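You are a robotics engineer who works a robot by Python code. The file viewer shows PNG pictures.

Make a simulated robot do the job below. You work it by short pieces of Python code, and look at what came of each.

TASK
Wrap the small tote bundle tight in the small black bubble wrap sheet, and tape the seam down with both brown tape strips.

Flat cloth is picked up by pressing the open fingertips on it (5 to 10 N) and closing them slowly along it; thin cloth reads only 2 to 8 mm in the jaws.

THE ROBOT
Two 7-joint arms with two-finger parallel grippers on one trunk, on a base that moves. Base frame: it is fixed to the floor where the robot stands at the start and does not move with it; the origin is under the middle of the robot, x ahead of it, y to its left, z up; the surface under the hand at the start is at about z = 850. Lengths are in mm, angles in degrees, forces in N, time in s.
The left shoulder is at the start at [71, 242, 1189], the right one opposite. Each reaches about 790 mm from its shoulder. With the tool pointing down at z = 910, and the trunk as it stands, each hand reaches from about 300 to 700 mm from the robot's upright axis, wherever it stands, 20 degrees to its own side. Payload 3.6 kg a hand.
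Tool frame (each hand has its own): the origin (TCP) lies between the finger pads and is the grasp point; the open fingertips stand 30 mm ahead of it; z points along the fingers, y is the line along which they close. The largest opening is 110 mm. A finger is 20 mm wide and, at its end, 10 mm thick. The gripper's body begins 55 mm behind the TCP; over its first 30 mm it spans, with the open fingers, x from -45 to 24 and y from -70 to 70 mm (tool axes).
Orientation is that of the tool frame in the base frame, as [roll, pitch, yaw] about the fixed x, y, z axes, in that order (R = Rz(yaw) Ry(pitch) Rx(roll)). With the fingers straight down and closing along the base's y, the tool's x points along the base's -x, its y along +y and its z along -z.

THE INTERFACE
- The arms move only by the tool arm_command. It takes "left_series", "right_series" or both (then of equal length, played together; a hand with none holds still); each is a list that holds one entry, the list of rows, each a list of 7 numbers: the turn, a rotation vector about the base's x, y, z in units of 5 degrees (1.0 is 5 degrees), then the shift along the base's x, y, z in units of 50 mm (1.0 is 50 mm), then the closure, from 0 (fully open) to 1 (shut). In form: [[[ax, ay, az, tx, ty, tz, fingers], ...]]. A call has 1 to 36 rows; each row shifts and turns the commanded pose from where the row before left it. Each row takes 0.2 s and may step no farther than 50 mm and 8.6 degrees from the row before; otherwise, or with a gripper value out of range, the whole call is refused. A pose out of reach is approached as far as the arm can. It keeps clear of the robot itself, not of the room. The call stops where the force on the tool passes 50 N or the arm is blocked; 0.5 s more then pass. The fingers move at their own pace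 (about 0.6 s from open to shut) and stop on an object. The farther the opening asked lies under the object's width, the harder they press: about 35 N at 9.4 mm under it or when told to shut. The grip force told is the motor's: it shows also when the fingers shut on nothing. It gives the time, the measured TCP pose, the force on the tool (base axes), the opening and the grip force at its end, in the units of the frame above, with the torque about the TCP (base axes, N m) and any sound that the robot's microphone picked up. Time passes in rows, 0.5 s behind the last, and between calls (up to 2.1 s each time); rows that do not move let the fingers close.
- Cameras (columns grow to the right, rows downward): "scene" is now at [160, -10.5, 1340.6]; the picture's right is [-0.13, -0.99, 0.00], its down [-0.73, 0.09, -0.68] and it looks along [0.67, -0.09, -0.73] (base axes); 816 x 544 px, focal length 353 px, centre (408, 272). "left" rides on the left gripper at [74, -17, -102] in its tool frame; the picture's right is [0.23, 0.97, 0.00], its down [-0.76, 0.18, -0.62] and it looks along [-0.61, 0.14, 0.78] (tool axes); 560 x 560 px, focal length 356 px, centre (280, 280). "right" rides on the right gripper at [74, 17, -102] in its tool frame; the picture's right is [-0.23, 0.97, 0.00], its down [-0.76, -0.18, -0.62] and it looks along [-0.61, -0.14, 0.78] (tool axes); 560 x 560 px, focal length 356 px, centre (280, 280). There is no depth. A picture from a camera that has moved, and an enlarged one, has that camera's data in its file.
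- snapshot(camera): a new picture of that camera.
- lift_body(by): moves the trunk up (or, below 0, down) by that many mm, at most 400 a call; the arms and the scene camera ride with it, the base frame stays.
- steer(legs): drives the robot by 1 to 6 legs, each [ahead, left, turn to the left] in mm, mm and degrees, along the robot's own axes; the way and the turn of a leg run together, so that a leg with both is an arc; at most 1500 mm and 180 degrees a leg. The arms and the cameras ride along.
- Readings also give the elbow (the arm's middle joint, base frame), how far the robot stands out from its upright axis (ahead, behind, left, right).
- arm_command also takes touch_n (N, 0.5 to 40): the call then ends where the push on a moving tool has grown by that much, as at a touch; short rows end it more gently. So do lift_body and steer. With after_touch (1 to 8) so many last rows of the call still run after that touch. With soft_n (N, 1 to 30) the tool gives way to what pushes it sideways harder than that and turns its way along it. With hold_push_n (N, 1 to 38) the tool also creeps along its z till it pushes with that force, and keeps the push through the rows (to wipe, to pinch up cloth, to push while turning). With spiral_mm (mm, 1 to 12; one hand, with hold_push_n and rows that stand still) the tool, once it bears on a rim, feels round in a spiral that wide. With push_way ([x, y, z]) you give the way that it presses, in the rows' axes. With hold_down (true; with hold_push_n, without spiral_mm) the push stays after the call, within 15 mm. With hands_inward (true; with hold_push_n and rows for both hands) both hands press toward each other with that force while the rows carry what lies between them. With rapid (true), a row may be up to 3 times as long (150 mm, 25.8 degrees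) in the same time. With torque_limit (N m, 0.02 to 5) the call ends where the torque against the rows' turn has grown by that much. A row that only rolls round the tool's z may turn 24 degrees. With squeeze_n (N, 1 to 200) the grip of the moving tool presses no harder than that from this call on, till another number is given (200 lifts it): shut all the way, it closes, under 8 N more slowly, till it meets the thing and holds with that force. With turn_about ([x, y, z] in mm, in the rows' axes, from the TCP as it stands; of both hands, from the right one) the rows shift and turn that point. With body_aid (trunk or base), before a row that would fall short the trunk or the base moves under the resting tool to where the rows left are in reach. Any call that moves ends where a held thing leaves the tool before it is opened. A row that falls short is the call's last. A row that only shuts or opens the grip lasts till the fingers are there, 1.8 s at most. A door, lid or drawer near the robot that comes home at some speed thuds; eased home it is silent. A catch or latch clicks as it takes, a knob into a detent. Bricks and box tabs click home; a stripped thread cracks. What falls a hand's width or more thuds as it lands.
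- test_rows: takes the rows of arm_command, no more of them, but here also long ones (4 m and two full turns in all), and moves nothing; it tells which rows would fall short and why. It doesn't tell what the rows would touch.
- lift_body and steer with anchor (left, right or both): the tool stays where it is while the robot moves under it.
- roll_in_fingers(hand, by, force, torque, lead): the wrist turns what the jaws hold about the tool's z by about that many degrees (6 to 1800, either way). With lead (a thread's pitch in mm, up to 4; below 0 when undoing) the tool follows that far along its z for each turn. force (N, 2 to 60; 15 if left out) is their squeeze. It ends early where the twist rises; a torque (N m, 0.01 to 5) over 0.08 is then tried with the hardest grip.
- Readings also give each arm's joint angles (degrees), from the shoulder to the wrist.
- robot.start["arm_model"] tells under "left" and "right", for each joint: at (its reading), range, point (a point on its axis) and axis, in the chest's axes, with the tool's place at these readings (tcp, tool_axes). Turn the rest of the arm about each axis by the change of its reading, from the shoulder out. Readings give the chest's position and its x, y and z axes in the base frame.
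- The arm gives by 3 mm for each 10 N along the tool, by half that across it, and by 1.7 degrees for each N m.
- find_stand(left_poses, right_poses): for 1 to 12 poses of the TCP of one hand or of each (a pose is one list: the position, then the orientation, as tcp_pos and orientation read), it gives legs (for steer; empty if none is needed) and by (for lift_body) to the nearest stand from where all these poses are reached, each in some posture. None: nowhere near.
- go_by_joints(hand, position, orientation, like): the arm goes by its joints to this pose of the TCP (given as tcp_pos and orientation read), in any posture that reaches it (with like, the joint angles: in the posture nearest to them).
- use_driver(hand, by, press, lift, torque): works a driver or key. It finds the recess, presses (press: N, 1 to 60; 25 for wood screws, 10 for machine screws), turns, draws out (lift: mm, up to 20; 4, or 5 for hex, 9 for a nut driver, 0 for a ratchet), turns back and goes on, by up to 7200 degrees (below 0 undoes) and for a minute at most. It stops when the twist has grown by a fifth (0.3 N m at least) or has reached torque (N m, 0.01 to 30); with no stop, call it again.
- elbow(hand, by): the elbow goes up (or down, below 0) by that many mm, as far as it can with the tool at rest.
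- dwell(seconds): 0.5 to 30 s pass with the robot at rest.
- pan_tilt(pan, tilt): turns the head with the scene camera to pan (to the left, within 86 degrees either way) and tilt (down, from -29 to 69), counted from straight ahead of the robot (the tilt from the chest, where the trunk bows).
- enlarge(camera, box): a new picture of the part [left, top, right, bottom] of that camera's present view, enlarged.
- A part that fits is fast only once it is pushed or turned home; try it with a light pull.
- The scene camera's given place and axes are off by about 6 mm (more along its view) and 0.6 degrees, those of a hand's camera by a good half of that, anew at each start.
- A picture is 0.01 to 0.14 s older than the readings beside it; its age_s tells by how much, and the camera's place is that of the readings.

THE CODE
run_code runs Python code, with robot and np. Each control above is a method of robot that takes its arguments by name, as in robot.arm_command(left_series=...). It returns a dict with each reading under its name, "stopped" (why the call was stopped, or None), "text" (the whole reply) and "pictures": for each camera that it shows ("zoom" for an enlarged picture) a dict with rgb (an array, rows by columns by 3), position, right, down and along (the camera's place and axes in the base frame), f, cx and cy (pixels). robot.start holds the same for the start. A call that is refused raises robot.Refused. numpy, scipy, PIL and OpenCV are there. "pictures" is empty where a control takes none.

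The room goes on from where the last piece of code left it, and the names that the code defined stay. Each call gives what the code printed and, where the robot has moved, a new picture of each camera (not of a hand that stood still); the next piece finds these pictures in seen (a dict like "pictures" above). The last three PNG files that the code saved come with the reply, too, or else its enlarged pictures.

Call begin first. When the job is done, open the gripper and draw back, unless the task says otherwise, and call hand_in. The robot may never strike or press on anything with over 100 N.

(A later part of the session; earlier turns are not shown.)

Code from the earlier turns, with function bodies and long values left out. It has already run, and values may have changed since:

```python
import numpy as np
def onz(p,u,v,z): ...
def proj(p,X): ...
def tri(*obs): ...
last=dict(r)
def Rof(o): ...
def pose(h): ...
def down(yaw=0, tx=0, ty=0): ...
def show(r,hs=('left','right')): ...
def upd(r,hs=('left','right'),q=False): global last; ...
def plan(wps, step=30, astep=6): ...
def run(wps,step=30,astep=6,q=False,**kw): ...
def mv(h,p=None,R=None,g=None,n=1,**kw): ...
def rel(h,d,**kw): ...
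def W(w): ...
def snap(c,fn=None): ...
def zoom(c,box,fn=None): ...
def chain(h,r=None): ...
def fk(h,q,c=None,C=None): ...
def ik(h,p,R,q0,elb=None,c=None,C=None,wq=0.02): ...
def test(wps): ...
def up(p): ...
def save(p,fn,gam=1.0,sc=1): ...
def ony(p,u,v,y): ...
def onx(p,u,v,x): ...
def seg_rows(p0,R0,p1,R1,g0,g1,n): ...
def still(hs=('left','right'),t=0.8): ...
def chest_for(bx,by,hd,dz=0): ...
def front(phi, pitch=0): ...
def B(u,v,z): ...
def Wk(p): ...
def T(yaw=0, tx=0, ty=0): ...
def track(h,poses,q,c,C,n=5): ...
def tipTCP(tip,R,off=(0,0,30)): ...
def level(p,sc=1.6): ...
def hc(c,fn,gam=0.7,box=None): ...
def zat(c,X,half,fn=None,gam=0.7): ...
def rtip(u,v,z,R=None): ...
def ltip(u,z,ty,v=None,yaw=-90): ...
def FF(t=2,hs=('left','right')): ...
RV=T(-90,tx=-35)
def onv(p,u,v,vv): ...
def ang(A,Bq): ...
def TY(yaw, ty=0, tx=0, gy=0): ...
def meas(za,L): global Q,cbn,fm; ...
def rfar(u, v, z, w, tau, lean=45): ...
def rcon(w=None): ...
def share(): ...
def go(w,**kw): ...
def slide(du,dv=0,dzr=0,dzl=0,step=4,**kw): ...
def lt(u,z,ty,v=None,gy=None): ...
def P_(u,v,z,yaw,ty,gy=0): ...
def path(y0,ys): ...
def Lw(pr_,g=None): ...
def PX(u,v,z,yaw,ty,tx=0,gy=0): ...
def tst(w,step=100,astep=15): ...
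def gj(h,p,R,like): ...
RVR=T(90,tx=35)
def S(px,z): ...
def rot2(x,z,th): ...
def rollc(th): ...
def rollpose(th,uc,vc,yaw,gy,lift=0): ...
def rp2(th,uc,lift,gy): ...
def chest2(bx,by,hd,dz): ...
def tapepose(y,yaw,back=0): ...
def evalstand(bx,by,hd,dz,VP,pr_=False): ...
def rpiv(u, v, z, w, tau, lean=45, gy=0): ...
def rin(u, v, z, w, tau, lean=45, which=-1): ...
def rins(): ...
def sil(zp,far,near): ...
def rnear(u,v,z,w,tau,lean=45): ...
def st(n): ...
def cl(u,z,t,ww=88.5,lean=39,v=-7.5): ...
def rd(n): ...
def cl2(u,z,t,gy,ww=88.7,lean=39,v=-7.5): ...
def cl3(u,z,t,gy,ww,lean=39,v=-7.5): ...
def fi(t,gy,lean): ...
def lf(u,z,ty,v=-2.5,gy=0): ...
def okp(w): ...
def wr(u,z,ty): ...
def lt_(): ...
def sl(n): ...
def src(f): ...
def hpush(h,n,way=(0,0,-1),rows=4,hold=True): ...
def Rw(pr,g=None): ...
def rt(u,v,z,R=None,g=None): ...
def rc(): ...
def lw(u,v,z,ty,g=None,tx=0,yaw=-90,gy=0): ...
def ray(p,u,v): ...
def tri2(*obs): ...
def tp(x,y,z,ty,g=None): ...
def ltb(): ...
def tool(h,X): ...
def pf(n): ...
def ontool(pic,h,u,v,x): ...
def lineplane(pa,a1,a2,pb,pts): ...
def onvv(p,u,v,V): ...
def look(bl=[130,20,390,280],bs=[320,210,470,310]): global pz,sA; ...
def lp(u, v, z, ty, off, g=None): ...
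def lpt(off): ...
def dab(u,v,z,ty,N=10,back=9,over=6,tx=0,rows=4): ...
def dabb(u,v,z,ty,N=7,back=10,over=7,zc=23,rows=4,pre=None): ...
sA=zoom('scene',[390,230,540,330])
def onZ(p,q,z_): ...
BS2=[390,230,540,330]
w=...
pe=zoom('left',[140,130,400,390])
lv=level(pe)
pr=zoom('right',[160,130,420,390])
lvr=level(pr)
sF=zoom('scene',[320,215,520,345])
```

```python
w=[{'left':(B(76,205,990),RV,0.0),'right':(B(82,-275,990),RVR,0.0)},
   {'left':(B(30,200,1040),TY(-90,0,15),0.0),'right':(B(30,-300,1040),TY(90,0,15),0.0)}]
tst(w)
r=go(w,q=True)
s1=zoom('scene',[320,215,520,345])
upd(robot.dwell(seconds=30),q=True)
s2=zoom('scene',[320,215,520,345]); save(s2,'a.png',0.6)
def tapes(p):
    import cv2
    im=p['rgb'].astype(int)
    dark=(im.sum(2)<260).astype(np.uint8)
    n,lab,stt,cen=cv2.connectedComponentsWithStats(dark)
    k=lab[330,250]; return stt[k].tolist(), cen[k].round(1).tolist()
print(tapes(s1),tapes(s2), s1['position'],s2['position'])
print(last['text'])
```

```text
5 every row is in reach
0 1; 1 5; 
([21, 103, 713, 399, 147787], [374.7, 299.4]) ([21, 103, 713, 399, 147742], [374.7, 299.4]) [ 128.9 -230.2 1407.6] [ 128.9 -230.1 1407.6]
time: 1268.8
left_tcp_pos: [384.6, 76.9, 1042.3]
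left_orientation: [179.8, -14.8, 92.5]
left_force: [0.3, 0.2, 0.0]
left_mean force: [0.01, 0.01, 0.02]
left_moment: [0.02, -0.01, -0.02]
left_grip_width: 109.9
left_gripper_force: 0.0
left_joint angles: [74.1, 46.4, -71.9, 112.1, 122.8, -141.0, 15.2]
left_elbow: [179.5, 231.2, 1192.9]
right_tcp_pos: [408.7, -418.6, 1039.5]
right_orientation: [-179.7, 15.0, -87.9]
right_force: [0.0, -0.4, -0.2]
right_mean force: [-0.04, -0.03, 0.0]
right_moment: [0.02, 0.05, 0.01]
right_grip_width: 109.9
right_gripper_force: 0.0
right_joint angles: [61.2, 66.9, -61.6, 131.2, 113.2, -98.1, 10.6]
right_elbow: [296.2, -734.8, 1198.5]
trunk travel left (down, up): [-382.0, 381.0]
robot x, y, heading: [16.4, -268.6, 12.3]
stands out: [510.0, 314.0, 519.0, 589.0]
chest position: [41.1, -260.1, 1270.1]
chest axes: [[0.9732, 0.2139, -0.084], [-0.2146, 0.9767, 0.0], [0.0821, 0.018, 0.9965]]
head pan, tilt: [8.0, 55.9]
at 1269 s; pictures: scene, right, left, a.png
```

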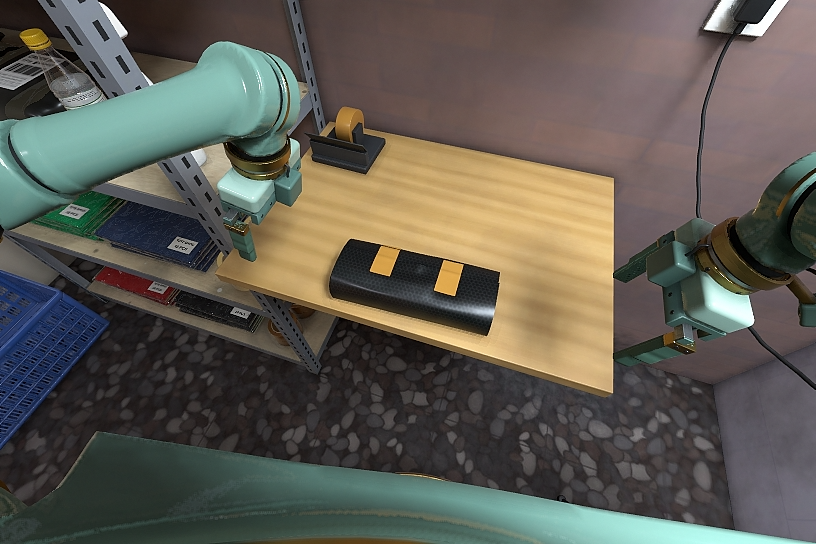

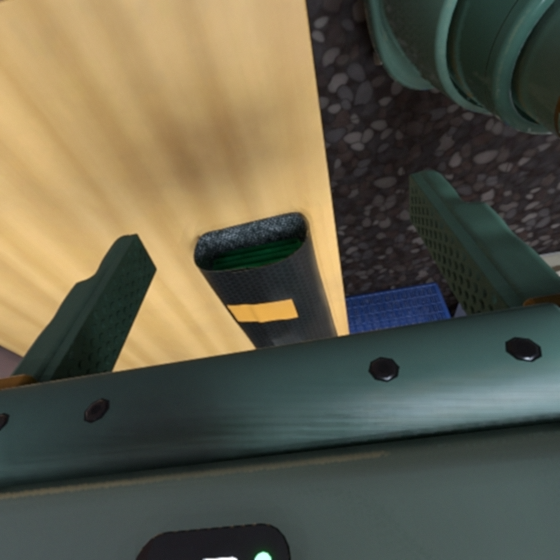

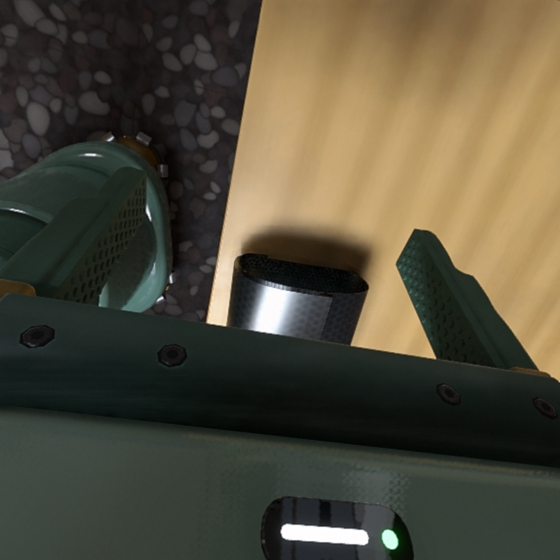

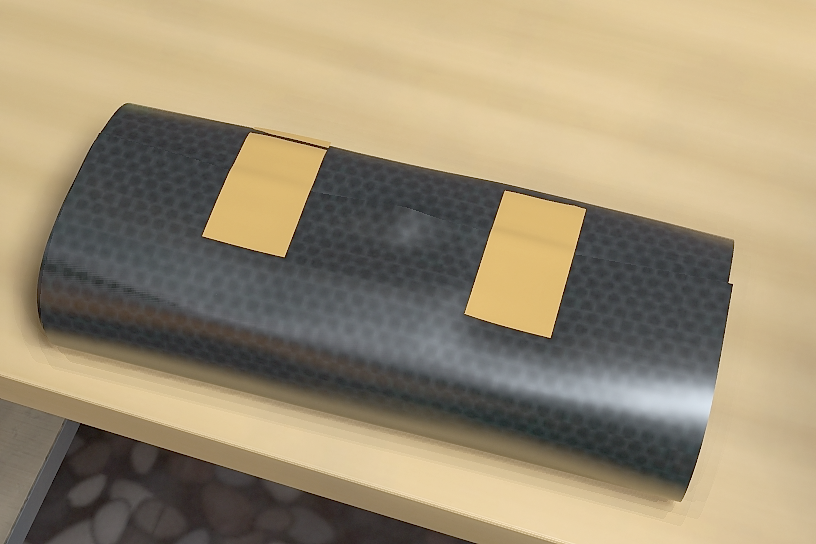

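Request:
hand_in()

```text
Handed in.
```

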